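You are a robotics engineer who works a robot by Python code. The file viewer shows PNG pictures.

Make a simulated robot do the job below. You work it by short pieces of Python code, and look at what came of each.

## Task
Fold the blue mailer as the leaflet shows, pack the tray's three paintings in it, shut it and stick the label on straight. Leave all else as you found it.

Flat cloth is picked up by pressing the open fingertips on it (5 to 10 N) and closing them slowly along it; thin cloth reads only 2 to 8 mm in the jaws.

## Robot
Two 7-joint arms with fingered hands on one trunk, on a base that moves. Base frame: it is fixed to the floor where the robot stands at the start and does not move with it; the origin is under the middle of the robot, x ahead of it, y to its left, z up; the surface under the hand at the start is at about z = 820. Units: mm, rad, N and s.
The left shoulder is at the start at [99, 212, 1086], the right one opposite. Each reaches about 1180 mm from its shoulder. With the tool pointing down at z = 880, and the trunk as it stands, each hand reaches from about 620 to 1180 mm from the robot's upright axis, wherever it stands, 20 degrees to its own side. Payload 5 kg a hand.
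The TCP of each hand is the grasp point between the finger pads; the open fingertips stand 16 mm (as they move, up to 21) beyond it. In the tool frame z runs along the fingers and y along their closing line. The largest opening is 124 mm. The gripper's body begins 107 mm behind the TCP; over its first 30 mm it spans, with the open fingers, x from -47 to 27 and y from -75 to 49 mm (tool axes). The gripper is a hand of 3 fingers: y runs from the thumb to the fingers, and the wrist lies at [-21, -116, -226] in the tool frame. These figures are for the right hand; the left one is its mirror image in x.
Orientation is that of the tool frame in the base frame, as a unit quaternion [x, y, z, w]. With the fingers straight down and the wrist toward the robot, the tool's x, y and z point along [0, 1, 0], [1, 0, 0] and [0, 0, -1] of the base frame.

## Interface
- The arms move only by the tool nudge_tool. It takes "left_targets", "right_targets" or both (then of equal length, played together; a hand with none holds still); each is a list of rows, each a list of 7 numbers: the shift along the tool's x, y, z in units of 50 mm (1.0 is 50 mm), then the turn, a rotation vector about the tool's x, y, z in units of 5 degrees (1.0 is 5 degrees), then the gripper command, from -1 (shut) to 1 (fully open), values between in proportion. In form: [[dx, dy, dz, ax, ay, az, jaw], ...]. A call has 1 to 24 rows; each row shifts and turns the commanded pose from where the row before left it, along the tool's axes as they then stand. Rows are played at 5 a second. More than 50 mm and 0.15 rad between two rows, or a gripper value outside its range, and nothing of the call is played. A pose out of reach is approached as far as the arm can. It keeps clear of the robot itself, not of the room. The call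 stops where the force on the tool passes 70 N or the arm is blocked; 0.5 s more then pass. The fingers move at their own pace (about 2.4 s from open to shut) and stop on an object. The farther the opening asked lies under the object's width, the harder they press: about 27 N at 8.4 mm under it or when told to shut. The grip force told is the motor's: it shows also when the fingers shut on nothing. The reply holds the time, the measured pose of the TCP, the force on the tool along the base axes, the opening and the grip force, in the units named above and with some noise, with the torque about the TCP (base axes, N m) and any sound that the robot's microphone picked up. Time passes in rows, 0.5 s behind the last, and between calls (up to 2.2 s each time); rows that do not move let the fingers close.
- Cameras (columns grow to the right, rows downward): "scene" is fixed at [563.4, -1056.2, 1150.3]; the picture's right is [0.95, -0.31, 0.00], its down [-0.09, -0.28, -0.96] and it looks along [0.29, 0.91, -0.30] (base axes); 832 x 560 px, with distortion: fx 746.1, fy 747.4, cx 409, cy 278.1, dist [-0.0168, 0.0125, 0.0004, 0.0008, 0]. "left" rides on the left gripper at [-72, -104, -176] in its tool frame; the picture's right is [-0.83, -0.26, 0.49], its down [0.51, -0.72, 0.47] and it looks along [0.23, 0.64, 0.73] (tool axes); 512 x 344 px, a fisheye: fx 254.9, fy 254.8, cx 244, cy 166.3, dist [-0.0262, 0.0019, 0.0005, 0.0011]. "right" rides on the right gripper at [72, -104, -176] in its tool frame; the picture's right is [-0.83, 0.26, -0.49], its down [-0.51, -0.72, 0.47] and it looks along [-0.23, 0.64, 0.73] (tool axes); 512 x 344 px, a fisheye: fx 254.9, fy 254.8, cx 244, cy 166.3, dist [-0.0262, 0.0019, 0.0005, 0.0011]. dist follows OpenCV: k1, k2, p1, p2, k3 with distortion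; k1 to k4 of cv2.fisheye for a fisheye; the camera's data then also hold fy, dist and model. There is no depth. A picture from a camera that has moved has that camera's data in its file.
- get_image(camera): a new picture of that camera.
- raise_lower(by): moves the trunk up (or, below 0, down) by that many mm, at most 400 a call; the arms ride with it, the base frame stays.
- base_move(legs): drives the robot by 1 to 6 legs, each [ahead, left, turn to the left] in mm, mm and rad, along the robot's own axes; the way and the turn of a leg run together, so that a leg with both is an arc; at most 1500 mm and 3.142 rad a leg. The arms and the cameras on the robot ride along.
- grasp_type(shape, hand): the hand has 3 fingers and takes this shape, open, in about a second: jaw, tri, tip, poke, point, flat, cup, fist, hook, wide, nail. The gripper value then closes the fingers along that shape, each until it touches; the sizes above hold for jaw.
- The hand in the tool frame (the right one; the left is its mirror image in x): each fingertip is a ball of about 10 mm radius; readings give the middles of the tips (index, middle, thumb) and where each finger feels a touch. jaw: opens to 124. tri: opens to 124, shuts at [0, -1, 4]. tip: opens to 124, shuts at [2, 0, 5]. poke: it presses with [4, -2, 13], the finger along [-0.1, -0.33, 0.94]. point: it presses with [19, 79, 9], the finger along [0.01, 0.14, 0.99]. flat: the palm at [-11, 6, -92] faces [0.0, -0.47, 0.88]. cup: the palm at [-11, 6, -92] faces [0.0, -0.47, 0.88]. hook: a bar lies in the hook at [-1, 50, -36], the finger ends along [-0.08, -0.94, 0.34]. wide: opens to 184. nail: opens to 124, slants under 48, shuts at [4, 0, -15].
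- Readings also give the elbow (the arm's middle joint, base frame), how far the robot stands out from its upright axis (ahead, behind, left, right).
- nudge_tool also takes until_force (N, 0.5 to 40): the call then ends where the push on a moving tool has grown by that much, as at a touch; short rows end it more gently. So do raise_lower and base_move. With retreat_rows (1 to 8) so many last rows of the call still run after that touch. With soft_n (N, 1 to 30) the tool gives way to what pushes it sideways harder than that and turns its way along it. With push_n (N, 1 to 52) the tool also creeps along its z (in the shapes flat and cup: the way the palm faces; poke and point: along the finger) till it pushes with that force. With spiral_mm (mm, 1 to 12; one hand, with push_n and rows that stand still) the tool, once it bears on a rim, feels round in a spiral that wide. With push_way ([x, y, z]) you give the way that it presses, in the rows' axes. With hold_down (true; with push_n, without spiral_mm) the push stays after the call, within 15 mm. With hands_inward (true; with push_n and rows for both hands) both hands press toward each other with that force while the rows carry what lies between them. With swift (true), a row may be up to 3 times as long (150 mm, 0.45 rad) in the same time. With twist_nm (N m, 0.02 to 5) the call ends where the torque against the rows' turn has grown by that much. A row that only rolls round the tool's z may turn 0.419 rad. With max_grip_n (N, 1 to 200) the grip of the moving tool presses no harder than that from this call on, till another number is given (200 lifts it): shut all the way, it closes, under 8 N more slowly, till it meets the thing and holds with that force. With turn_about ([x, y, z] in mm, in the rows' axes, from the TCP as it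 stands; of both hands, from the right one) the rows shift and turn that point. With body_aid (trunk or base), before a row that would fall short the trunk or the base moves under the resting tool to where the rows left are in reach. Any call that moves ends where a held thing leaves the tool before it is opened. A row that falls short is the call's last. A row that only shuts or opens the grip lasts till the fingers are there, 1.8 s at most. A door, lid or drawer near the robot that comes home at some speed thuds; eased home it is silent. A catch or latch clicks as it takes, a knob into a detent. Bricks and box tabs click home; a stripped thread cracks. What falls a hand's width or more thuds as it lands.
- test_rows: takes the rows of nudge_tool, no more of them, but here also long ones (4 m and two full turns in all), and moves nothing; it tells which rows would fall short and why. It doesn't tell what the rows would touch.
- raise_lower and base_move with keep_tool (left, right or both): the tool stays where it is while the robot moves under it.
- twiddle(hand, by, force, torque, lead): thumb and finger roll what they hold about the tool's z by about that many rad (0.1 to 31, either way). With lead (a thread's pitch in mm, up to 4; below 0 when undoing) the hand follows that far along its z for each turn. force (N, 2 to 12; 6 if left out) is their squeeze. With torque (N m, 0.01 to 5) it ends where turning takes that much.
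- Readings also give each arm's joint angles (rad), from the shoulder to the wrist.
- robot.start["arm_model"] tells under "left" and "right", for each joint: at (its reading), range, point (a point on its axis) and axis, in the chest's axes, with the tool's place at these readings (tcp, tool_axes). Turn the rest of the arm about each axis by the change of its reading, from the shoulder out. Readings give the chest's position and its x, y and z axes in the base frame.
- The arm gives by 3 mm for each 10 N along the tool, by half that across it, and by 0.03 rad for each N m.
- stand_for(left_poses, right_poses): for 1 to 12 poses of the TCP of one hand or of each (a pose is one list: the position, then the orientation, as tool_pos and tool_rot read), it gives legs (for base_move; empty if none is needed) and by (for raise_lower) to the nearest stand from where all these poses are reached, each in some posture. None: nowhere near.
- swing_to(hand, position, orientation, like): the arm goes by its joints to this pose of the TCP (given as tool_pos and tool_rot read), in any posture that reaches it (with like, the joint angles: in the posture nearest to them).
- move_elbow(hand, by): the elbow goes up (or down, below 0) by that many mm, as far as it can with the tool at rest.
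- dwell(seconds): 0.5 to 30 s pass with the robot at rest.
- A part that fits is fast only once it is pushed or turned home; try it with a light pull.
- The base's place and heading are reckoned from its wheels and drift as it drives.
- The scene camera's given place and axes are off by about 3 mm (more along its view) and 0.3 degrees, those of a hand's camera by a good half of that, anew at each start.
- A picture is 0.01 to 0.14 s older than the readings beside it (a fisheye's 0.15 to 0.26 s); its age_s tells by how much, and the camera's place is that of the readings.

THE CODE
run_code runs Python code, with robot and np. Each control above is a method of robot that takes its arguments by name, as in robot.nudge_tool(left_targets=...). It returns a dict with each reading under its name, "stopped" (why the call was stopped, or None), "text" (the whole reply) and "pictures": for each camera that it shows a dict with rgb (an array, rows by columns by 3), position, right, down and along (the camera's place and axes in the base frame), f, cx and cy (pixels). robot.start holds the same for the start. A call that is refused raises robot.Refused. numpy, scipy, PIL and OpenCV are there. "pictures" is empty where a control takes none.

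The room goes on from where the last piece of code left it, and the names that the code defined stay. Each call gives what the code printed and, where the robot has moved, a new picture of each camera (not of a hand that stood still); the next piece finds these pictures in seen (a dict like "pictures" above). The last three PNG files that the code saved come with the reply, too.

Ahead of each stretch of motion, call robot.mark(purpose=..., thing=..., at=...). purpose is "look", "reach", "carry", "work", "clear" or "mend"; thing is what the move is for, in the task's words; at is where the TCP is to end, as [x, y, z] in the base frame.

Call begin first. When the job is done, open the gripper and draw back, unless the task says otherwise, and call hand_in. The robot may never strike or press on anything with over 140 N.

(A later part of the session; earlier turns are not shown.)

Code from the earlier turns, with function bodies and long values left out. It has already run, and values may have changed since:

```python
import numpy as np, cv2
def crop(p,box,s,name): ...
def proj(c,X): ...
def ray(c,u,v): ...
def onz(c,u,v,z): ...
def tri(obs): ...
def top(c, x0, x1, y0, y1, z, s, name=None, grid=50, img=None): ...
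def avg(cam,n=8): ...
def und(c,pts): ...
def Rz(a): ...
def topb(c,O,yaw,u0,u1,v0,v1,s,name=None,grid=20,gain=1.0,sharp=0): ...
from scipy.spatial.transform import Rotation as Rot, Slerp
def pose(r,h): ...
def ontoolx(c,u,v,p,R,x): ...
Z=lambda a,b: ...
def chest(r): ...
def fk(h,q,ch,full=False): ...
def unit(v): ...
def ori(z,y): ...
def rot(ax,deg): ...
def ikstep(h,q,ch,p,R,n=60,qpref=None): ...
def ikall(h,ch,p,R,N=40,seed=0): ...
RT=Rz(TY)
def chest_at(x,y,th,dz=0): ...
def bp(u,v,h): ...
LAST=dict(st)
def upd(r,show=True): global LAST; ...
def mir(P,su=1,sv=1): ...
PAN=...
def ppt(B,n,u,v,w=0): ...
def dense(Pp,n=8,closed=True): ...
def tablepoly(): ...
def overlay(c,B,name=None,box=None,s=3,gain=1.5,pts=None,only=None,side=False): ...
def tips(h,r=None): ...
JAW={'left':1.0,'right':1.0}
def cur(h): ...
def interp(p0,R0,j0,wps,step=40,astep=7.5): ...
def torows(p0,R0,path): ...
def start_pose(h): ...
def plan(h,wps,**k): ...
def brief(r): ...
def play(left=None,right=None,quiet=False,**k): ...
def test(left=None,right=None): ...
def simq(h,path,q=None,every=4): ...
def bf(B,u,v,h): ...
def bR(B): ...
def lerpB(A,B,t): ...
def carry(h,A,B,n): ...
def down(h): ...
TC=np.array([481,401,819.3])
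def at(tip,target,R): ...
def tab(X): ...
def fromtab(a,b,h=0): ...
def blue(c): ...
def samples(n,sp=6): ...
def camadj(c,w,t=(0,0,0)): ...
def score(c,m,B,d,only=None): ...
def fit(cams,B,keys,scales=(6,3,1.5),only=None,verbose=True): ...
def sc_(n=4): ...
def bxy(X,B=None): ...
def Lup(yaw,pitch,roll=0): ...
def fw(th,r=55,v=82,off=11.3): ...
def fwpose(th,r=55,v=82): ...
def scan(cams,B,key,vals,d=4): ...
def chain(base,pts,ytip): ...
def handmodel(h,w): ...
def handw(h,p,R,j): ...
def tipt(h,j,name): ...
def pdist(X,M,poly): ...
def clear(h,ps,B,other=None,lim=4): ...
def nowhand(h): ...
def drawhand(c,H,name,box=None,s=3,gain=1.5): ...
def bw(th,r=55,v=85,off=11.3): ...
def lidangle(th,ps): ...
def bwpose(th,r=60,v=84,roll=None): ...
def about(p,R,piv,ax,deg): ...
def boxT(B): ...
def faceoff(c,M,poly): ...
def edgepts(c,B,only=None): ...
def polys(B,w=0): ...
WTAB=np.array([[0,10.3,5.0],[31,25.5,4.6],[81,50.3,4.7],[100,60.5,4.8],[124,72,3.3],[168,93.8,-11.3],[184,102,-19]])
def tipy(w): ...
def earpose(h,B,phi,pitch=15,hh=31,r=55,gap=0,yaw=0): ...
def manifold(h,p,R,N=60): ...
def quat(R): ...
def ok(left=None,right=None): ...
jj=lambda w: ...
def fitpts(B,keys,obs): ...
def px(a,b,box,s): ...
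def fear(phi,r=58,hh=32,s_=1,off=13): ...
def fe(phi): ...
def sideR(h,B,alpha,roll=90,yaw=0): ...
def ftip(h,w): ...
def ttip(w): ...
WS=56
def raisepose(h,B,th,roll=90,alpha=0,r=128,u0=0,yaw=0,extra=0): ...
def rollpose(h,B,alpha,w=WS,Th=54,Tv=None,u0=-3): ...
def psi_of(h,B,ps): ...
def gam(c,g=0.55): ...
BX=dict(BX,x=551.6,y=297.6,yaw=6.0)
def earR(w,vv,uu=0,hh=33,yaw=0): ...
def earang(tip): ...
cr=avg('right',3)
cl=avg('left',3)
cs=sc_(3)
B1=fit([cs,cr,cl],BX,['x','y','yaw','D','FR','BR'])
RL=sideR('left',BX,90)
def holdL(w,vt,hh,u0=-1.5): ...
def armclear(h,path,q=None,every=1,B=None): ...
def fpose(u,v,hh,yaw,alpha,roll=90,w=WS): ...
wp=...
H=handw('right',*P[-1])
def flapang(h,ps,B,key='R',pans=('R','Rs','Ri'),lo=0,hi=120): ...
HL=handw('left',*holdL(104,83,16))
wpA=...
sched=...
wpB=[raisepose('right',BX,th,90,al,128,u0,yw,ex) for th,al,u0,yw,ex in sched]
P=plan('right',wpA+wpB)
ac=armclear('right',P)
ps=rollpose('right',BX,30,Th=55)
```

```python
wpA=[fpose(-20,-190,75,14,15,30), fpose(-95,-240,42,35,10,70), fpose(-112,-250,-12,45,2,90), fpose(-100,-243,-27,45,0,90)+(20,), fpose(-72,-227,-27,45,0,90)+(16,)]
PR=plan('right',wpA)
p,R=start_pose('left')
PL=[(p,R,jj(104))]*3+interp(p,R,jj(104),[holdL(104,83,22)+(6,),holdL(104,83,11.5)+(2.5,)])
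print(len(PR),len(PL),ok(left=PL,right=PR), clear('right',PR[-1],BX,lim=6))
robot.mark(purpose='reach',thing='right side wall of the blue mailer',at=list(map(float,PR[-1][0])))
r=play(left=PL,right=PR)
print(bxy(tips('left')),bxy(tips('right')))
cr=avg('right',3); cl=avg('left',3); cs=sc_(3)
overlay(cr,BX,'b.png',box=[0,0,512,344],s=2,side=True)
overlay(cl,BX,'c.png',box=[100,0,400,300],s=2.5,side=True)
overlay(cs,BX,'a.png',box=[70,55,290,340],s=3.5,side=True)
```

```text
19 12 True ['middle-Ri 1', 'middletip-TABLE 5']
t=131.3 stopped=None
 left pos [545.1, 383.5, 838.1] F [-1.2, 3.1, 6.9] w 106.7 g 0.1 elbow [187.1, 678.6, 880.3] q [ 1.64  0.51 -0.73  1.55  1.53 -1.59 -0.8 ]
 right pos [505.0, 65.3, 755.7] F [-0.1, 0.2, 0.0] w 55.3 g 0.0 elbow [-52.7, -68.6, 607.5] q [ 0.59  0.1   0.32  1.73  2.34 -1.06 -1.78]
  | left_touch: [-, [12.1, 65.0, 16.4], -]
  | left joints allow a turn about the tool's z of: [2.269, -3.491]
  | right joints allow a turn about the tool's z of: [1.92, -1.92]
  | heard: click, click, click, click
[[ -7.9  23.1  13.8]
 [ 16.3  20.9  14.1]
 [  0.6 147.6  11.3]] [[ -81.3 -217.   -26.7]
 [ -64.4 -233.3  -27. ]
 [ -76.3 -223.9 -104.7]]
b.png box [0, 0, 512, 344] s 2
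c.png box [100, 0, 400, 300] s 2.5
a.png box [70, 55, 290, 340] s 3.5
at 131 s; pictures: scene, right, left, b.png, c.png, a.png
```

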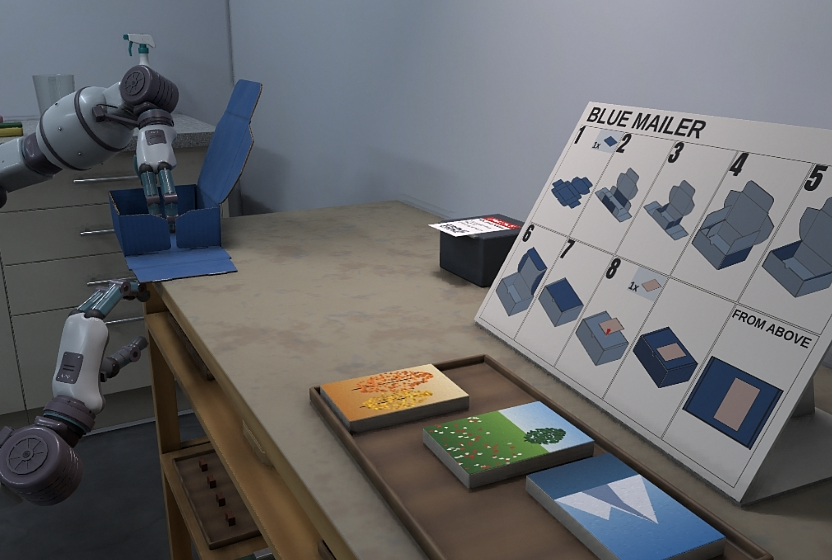

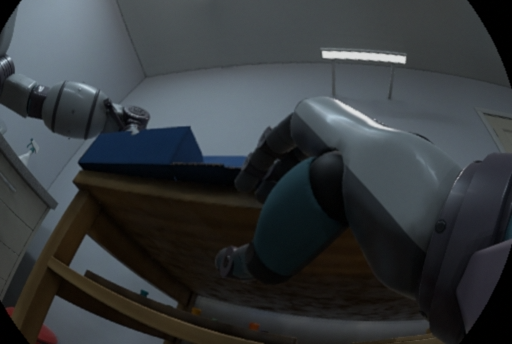

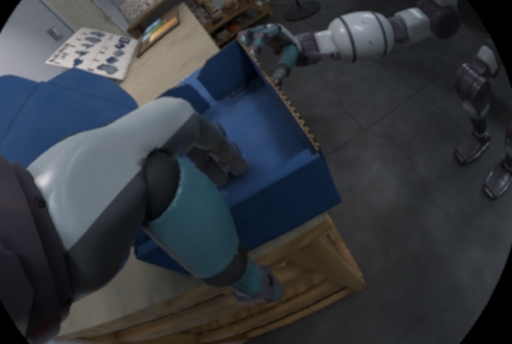

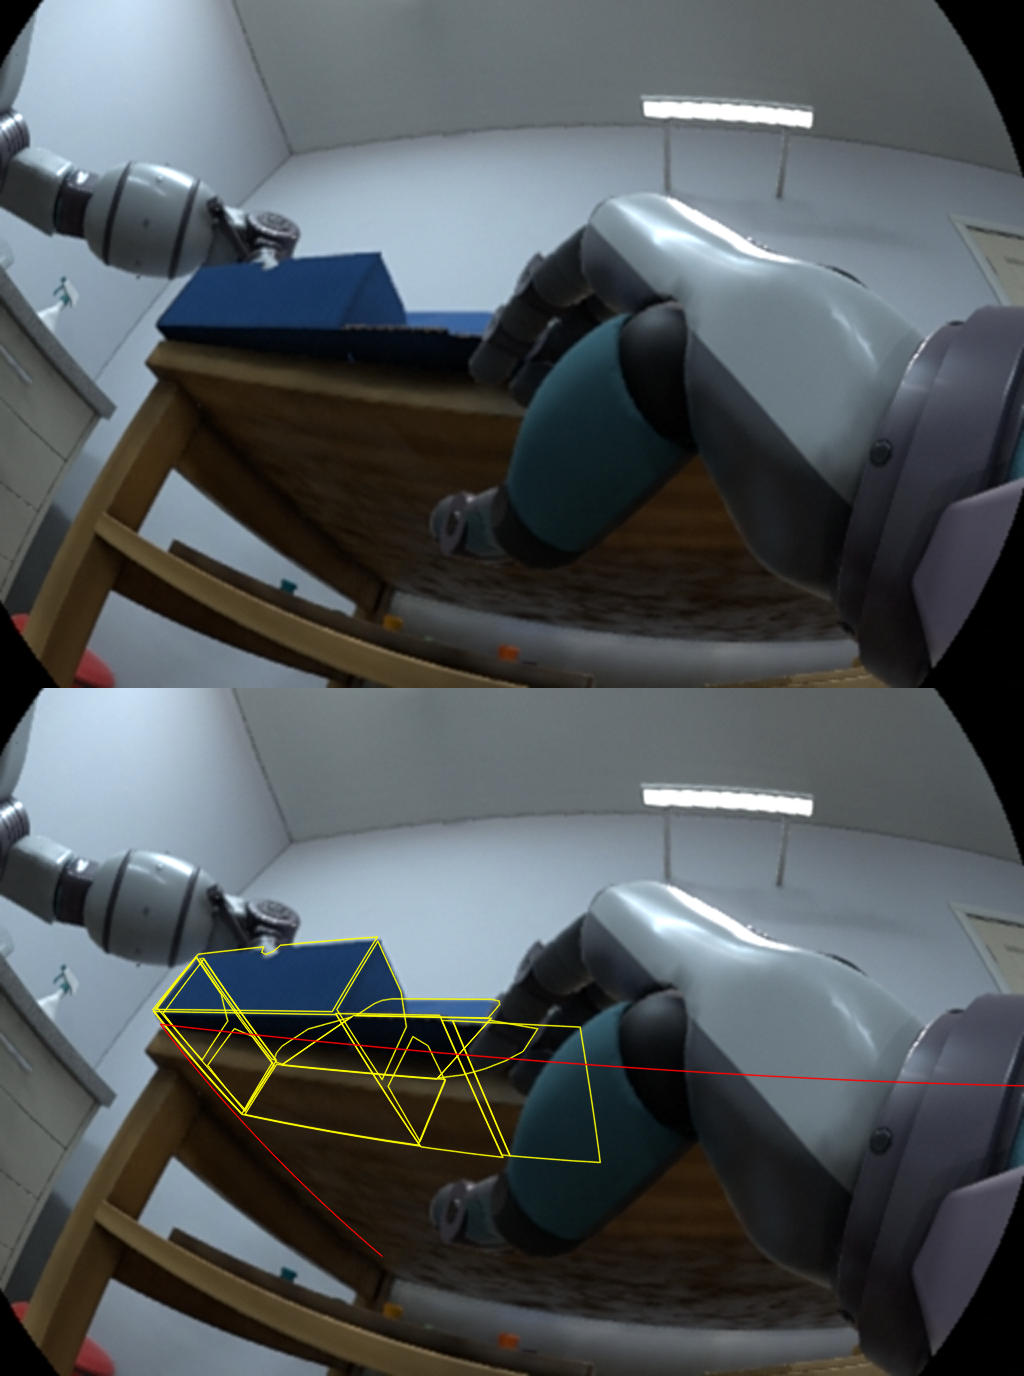

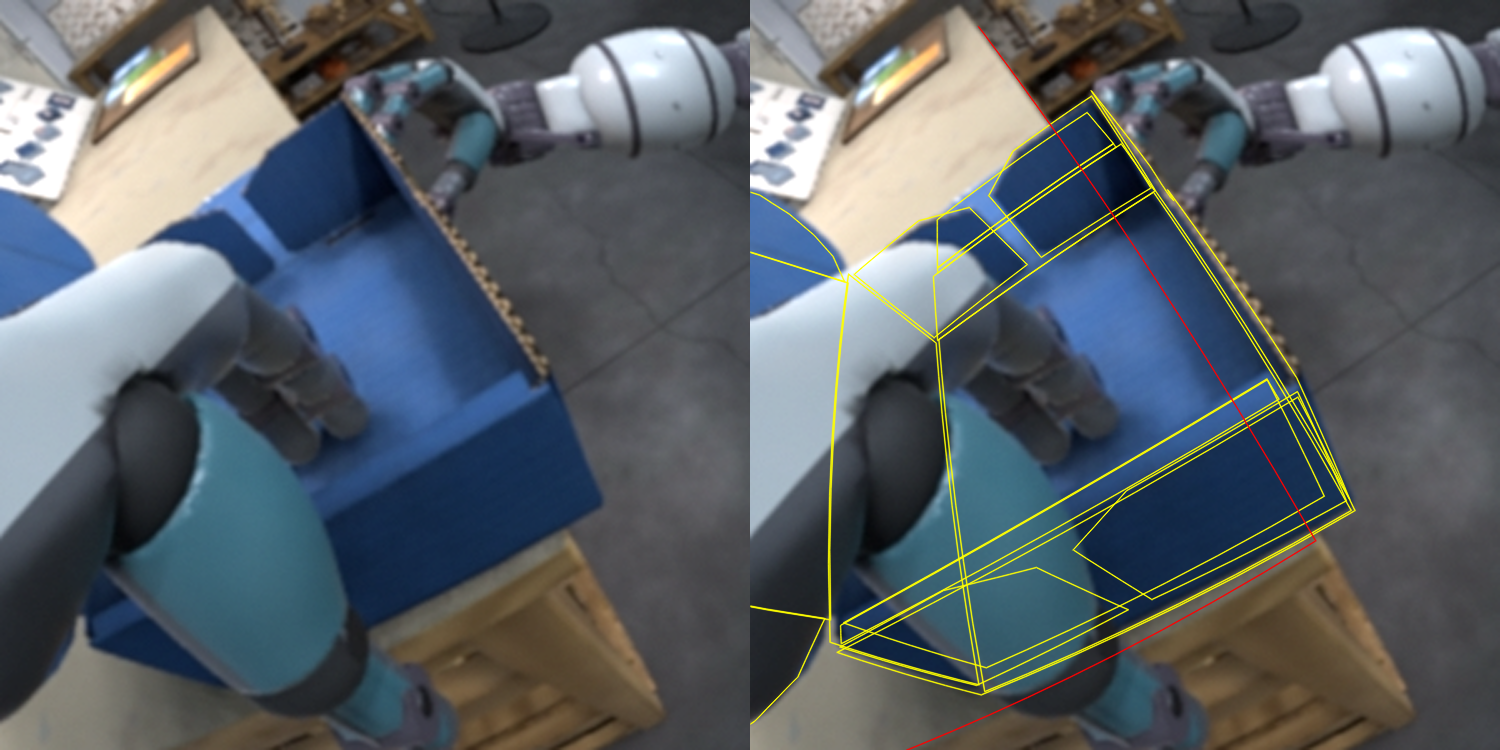

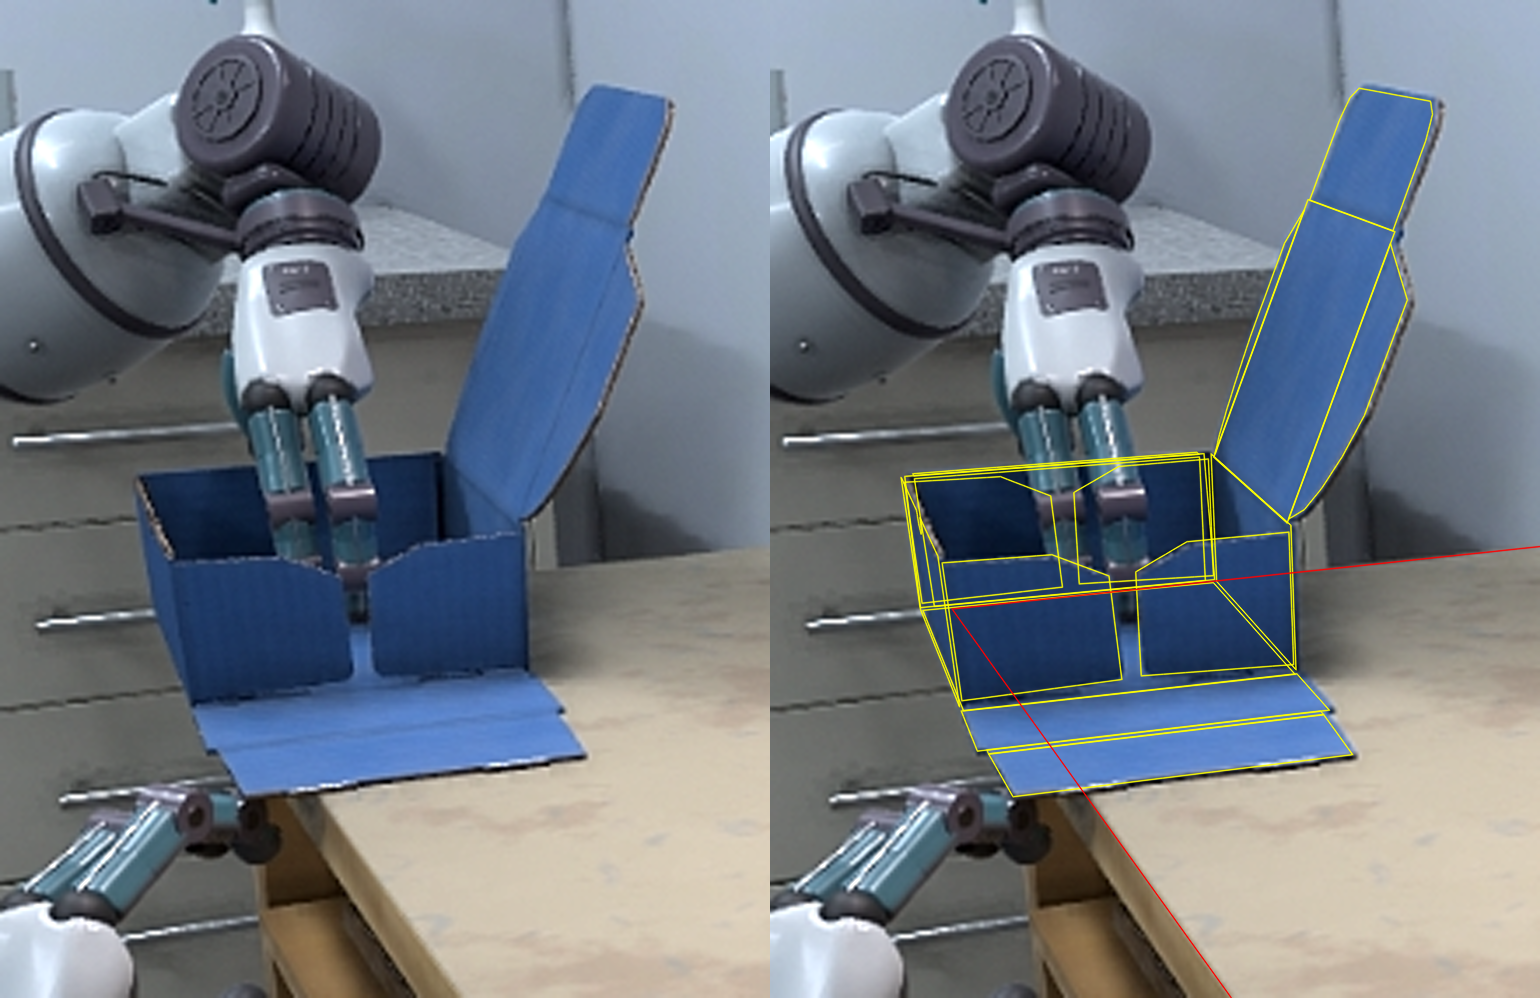

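```python
print(np.degrees(Rot.from_matrix(cur('left')[1]@RL.T).as_rotvec()), cur('left')[0]-start_pose('left')[0])
BX.update(x=556.2,y=299.4)
sched=[(0,0,-71,45,4),(8,0,-71,45,2),(16,0,-70,45,2),(24,0,-69,44,2),(32,0,-68,43,2),(40,2,-66,41,2),(48,6,-58,38,2),(56,11,-46,33,2),(64,16,-34,27,1),(72,21,-22,21,1),(80,26,-12,14,0),(86,30,-6,7,0)]
wpB=[raisepose('right',BX,th,90,al,128,u0,yw,ex) for th,al,u0,yw,ex in sched]
p,R=start_pose('right')
PR=[(p,R,JAW['right'])]+plan('right',[w+(12,) for w in wpB[:5]])
p,R=start_pose('left')
PL=plan('left',[(p+[0,0,-6],R,JAW['left'],3)])
print(len(PR),ok(right=PR))
robot.mark(purpose='work',thing='right side wall of the blue mailer',at=list(map(float,PR[-1][0])))
r=play(left=PL,right=PR)
print(bxy(tips('left')),bxy(tips('right')))
cs=sc_(3); BX['R']=flapang('right',cur('right')+(JAW['right'],),BX); print(BX['R'])
overlay(cs,BX,'a.png',box=[70,55,290,340],s=3.5,side=True)
```

```text
[-1.14 -0.19  0.24] [1.55 1.92 5.9 ]
11 True
t=133.9 stopped=None
 left pos [544.7, 383.6, 836.8] F [-0.8, 4.1, 16.7] w 106.7 g 0.1 elbow [183.1, 680.4, 878.0] q [ 1.63  0.51 -0.72  1.55  1.53 -1.57 -0.8 ]
 right pos [509.4, 68.7, 840.9] F [-0.9, -0.7, -1.1] w 55.7 g 0.2 elbow [-37.3, -98.5, 614.4] q [ 0.61  0.17  0.28  1.87  2.32 -0.92 -1.64]
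  | left_touch: [-, [11.2, 64.5, 16.3], -]
  | right_touch: [[9.0, 37.8, 14.7], -, -]
  | left joints allow a turn about the tool's z of: [2.269, -3.491]
  | right joints allow a turn about the tool's z of: [1.745, -2.269]
[[ -8.9  23.3  13.6]
 [ 15.3  21.2  14. ]
 [ -0.9 147.7   8.9]] [[ -77.8 -214.8   56.5]
 [ -60.4 -229.7   58.2]
 [ -72.4 -221.   -19.5]]
35.0
a.png box [70, 55, 290, 340] s 3.5
at 134 s; pictures: scene, right, a.png
```

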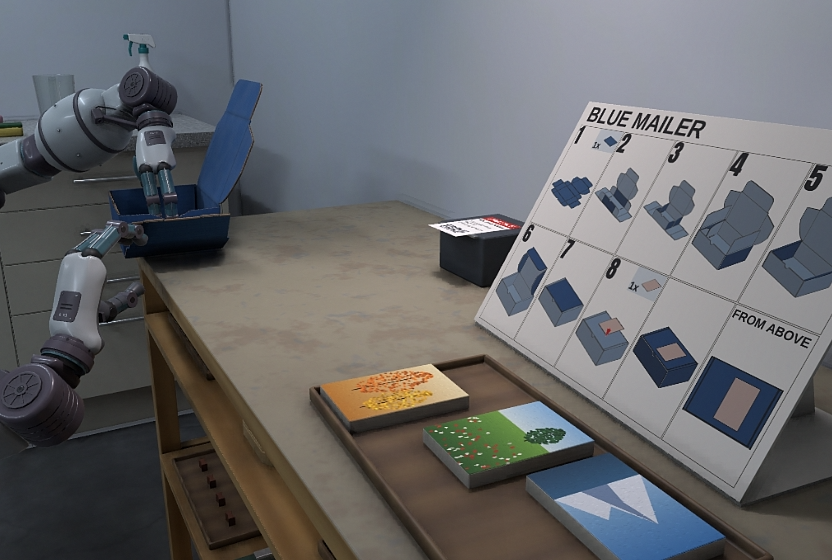

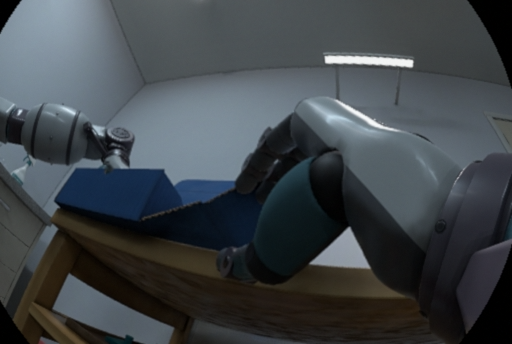

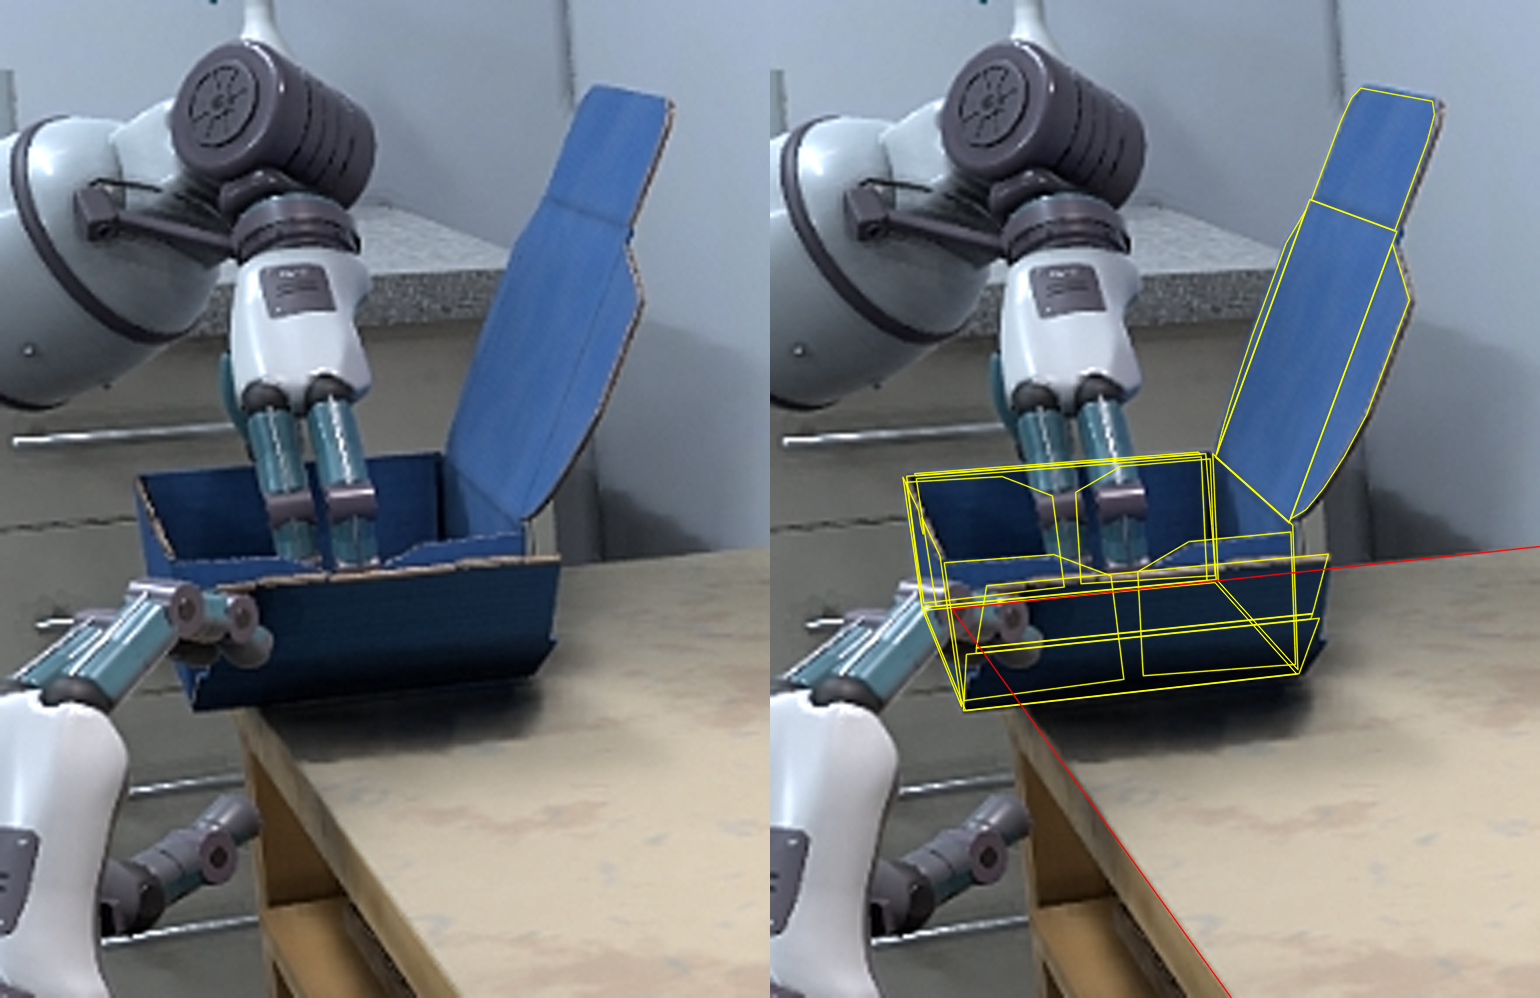

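```python
cr=avg('right',3); cl=avg('left',3)
B1=fit([cs,cr,cl],dict(BX,R=22,Rs=14,Ri=14),['R','Rs','Ri'])
overlay(cs,B1,'a.png',box=[70,150,260,290],s=4,side=True)
overlay(cr,B1,'b.png',box=[40,140,330,300],s=3,side=True)
overlay(cl,B1,'c.png',box=[120,10,330,150],s=4,side=True)
print(bxy(ppt(B1,'Ri',-70,-253),B1),bxy(ppt(B1,'Ri',-70,-184.5),B1))
```

```text
{'R': 22.9, 'Rs': -8.3, 'Ri': 32.8} score 374
a.png box [70, 150, 260, 290] s 4
b.png box [40, 140, 330, 300] s 3
c.png box [120, 10, 330, 150] s 4
[ -70.  -226.1   79.9] [ -70.  -179.7   29.5]
at 134 s; pictures: a.png, b.png, c.png
```

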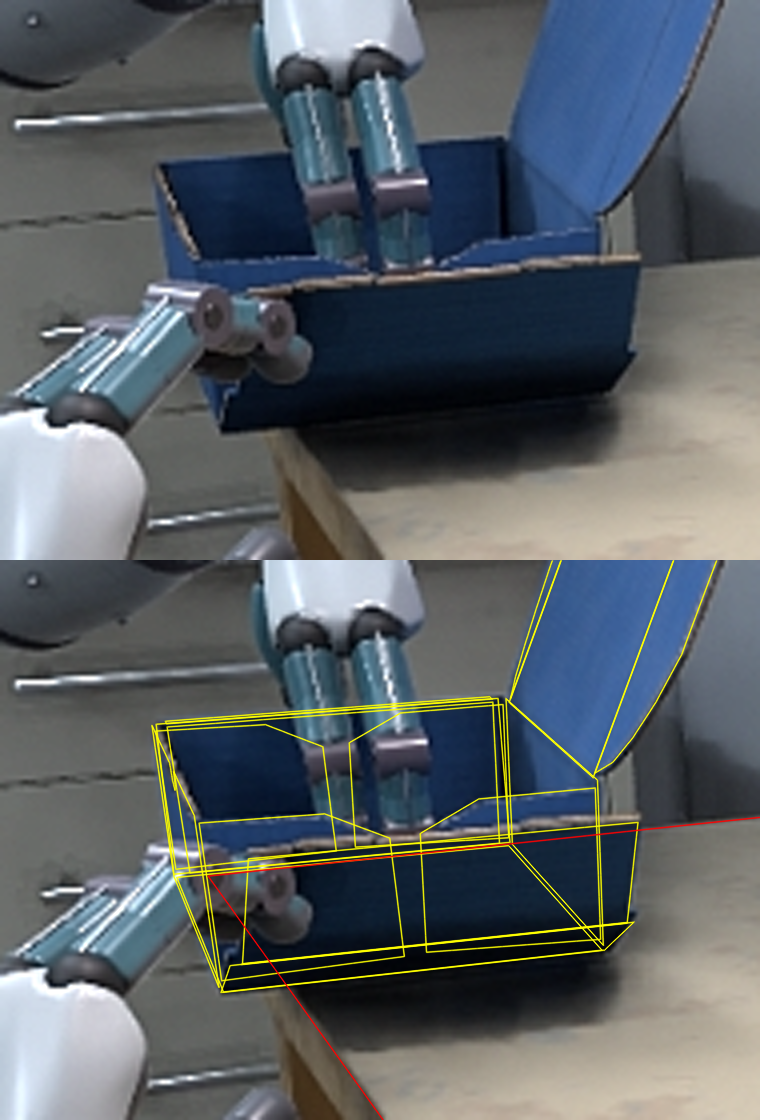

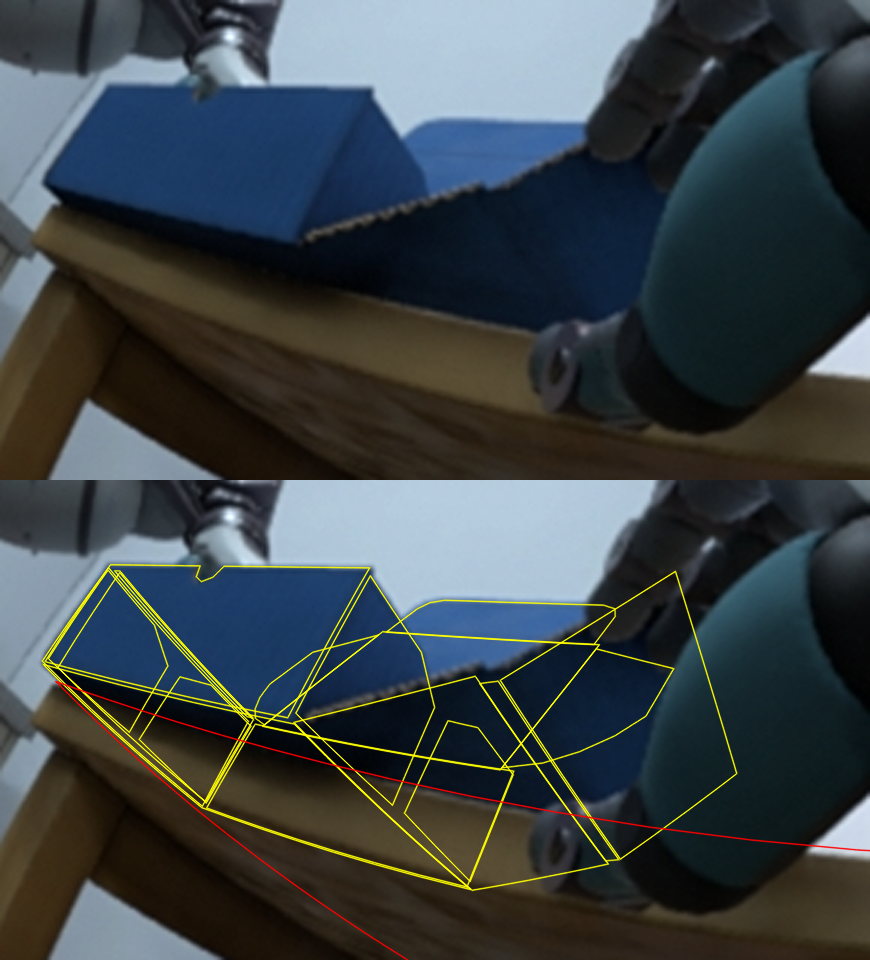

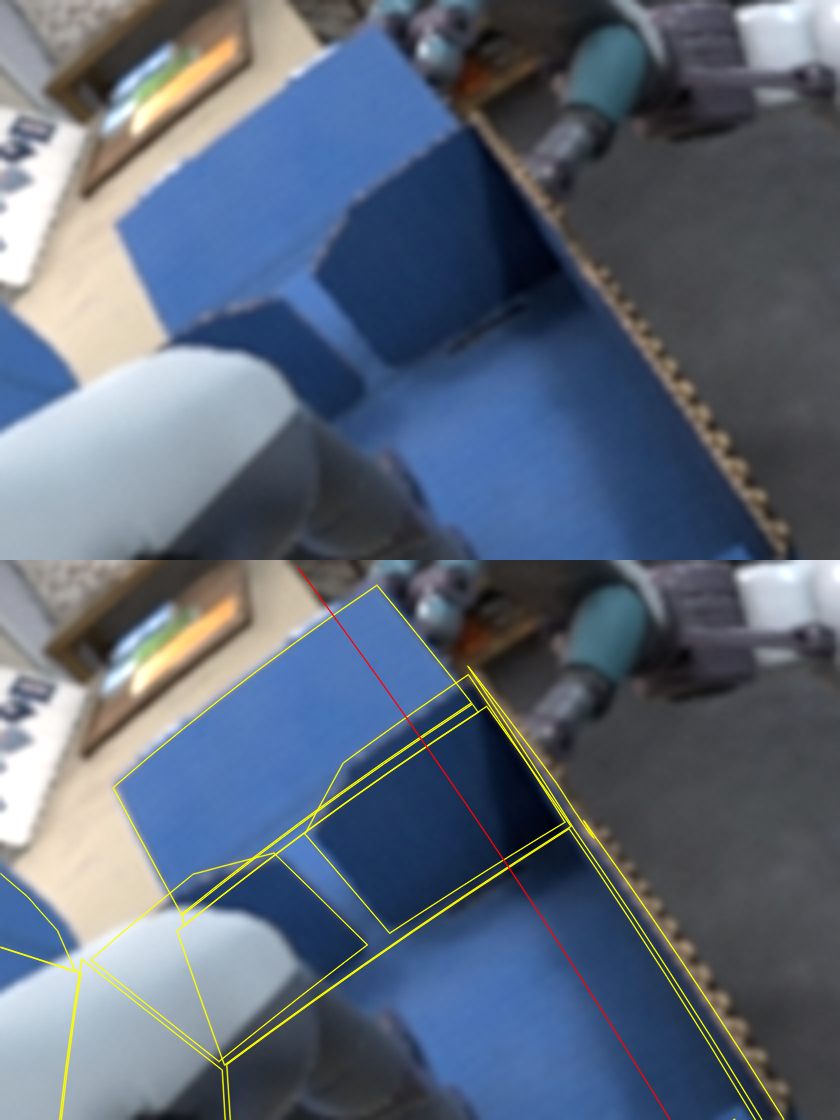

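```python
sched=[(40,2,-65,41,2),(48,6,-56,37,2),(56,12,-44,31,2),(64,18,-31,24,1),(72,24,-19,17,1),(80,29,-9,10,0),(88,32,-4,3,0)]
wpB=[raisepose('right',BX,th,90,al,125,u0,yw,ex) for th,al,u0,yw,ex in sched]
wpC=[rollpose('right',BX,36,Th=56,Tv=136)+(18,),rollpose('right',BX,43,Th=55,Tv=124)+(14,)]+[rollpose('right',BX,a,Th=55,Tv=122) for a in (50,56,62,68,74)]
PR=plan('right',wpB+wpC); print(len(PR),ok(right=PR))
HL=nowhand('left')
ac=armclear('right',PR)
for ps,a in zip(PR,ac):
    f=bxy(ps[0]+ps[1]@ftip('right',56)); psi=psi_of('right',BX,ps)
    Bt=dict(BX,R=90,Rs=psi[0]/2,Ri=psi[0]/2) if f[1]>-110 else dict(BX,R=20,Rs=0,Ri=0)
    print(a[:3],f,np.round(psi), [c for c in clear('right',ps,Bt,HL,lim=4) if f[1]>-110 or '-R' not in c])
```

```text
21 True
(0, 120, array([ 0.63,  0.21,  0.25,  1.89,  2.29, -0.89, -1.58])) [ -65.  -213.2   69.8] [275. 109.] []
(1, 103, array([ 0.67,  0.3 ,  0.2 ,  1.89,  2.26, -0.87, -1.48])) [ -56.  -202.7   83.8] [284.  99.] []
(2, 90, array([ 0.7 ,  0.36,  0.17,  1.88,  2.25, -0.87, -1.41])) [ -49.9 -196.5   90.1] [289.  94.] []
(3, 76, array([ 0.74,  0.42,  0.13,  1.87,  2.23, -0.87, -1.35])) [ -44.  -190.2   96.3] [294.  89.] []
(4, 58, array([ 0.79,  0.47,  0.09,  1.85,  2.23, -0.9 , -1.3 ])) [ -37.4 -182.8  101.8] [299.  84.] []
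(5, 44, array([ 0.84,  0.52,  0.04,  1.82,  2.22, -0.93, -1.25])) [ -31.  -175.3  107.3] [306.  79.] []
(6, 35, array([ 0.91,  0.56, -0.  ,  1.78,  2.22, -0.98, -1.21])) [ -24.9 -167.6  111.5] [312.  74.] []
(7, 34, array([ 0.97,  0.59, -0.05,  1.74,  2.21, -1.02, -1.18])) [ -19.  -159.9  115.7] [318.  70.] []
(8, 38, array([ 1.04,  0.6 , -0.1 ,  1.7 ,  2.21, -1.08, -1.15])) [ -13.9 -151.2  118.9] [326.  66.] []
(9, 42, array([ 1.11,  0.61, -0.15,  1.66,  2.21, -1.14, -1.14])) [  -9.  -142.5  122.1] [334.  62.] []
(10, 40, array([ 1.16,  0.61, -0.19,  1.61,  2.21, -1.2 , -1.13])) [  -6.5 -133.9  123.9] [343.  59.] []
(11, 36, array([ 1.22,  0.6 , -0.23,  1.56,  2.22, -1.26, -1.13])) [  -4.  -125.4  125.8] [352.  57.] []
(12, 33, array([ 1.25,  0.59, -0.27,  1.55,  2.19, -1.27, -1.12])) [  -1.7 -108.1  121.4] [11. 49.] ['index-Ri -3', 'indextip-Ri -7', 'middle-Ri -3', 'middletip-Ri -6']
(13, 31, array([ 1.29,  0.57, -0.3 ,  1.53,  2.17, -1.28, -1.11])) [  0.5 -90.9 116.9] [34. 46.] ['index-Ri -1', 'indextip-Ri -7', 'middle-Ri -2', 'middletip-Ri -7']
(14, 39, array([ 1.31,  0.59, -0.34,  1.55,  2.13, -1.28, -1.08])) [  0.5 -81.3 113.5] [46. 46.] ['index-Ri -0', 'indextip-Ri -7', 'middle-Ri -1', 'middletip-Ri -7']
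(15, 48, array([ 1.34,  0.6 , -0.37,  1.56,  2.08, -1.27, -1.05])) [  0.5 -71.8 110. ] [57. 49.] ['index-Ri 0', 'indextip-Ri -7', 'middle-Ri -0', 'middletip-Ri -7', 'thumbtip-R 2']
(16, 68, array([ 1.4 ,  0.62, -0.44,  1.58,  2.01, -1.28, -0.98])) [  0.5 -63.5 103.2] [69. 51.] ['index-Ri 1', 'indextip-Ri -7', 'middle-Ri 0', 'middletip-Ri -7', 'thumbtip-FR 4', 'thumbtip-R 0']
(17, 84, array([ 1.45,  0.64, -0.5 ,  1.6 ,  1.94, -1.3 , -0.93])) [  0.5 -58.8  96.8] [78. 51.] ['index-Ri 1', 'indextip-Ri -6', 'middle-Ri 1', 'middletip-Ri -6', 'thumbtip-FR 4', 'thumbtip-R 0']
(18, 98, array([ 1.5 ,  0.65, -0.55,  1.61,  1.88, -1.33, -0.88])) [  0.5 -54.7  90. ] [86. 52.] ['index-Ri 1', 'indextip-Ri -6', 'middle-Ri 1', 'middletip-Ri -6', 'thumb-R 4', 'thumbtip-R 1']
(19, 111, array([ 1.55,  0.65, -0.61,  1.62,  1.81, -1.36, -0.82])) [  0.5 -51.5  82.7] [94. 53.] ['index-Ri 2', 'indextip-Ri -6', 'middle-Ri 1', 'middletip-Ri -6', 'thumb-R 3', 'thumbtip-R 1']
(20, 121, array([ 1.6 ,  0.65, -0.66,  1.62,  1.75, -1.4 , -0.78])) [  0.5 -48.9  75.2] [102.  55.] ['index-Ri 2', 'indextip-Ri -6', 'middle-Ri 2', 'middletip-Ri -6', 'thumb-R 3', 'thumbtip-R 1']
at 134 s; pictures: scene
```

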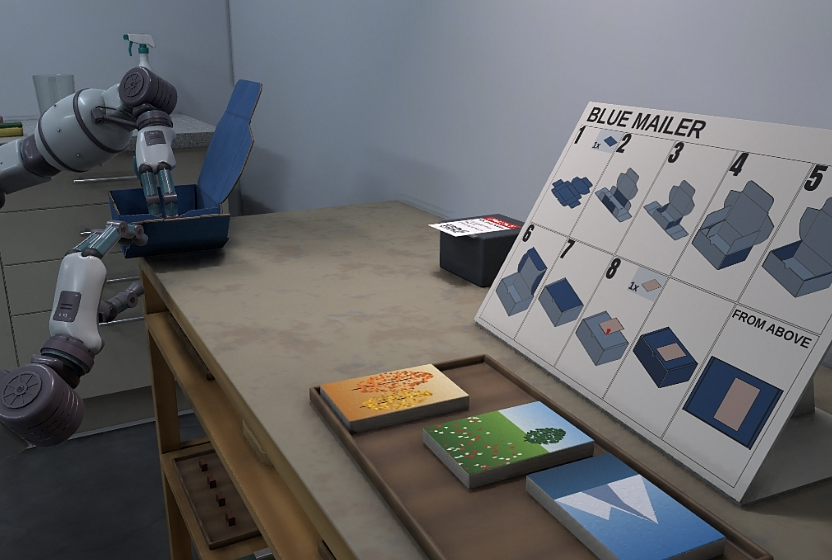

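```python
robot.mark(purpose='work',thing='right side wall of the blue mailer',at=list(map(float,PR[-1][0])))
r=play(right=PR)
print(bxy(tips('left')),bxy(tips('right')))
cs=sc_(3); cr=avg('right',3); cl=avg('left',3)
BX.update(R=89,Rs=55,Ri=55)
overlay(cs,BX,'a.png',box=[70,55,290,300],s=3.5,side=True)
overlay(cr,BX,'b.png',box=[0,0,512,344],s=2,side=True)
overlay(cl,BX,'c.png',box=[100,0,400,300],s=2.5,side=True)
```

```text
t=138.6 stopped=None
 left pos [545.0, 383.2, 836.7] F [1.2, 3.5, 15.9] w 106.5 g 0.0 elbow [183.1, 680.4, 878.0] q [ 1.63  0.51 -0.72  1.55  1.53 -1.57 -0.8 ]
 right pos [562.1, 212.2, 891.1] F [0.0, -0.7, 2.0] w 55.6 g 0.0 elbow [305.7, -220.8, 882.3] q [ 1.59  0.64 -0.65  1.63  1.74 -1.41 -0.77]
  | left_touch: [-, [11.0, 63.9, 16.0], -]
  | right_touch: [-, [-13.3, 36.9, 17.9], [0.1, -30.4, 5.9]]
  | right joints allow a turn about the tool's z of: [3.491, -2.269]
[[ -8.5  22.8  13.5]
 [ 15.2  21.4  13.2]
 [ -0.7 147.3   8.8]] [[ -14.1  -51.2   75.8]
 [  11.   -49.4   75.7]
 [  -5.1 -123.3   56.2]]
a.png box [70, 55, 290, 300] s 3.5
b.png box [0, 0, 512, 344] s 2
c.png box [100, 0, 400, 300] s 2.5
at 139 s; pictures: scene, right, a.png, b.png, c.png
```

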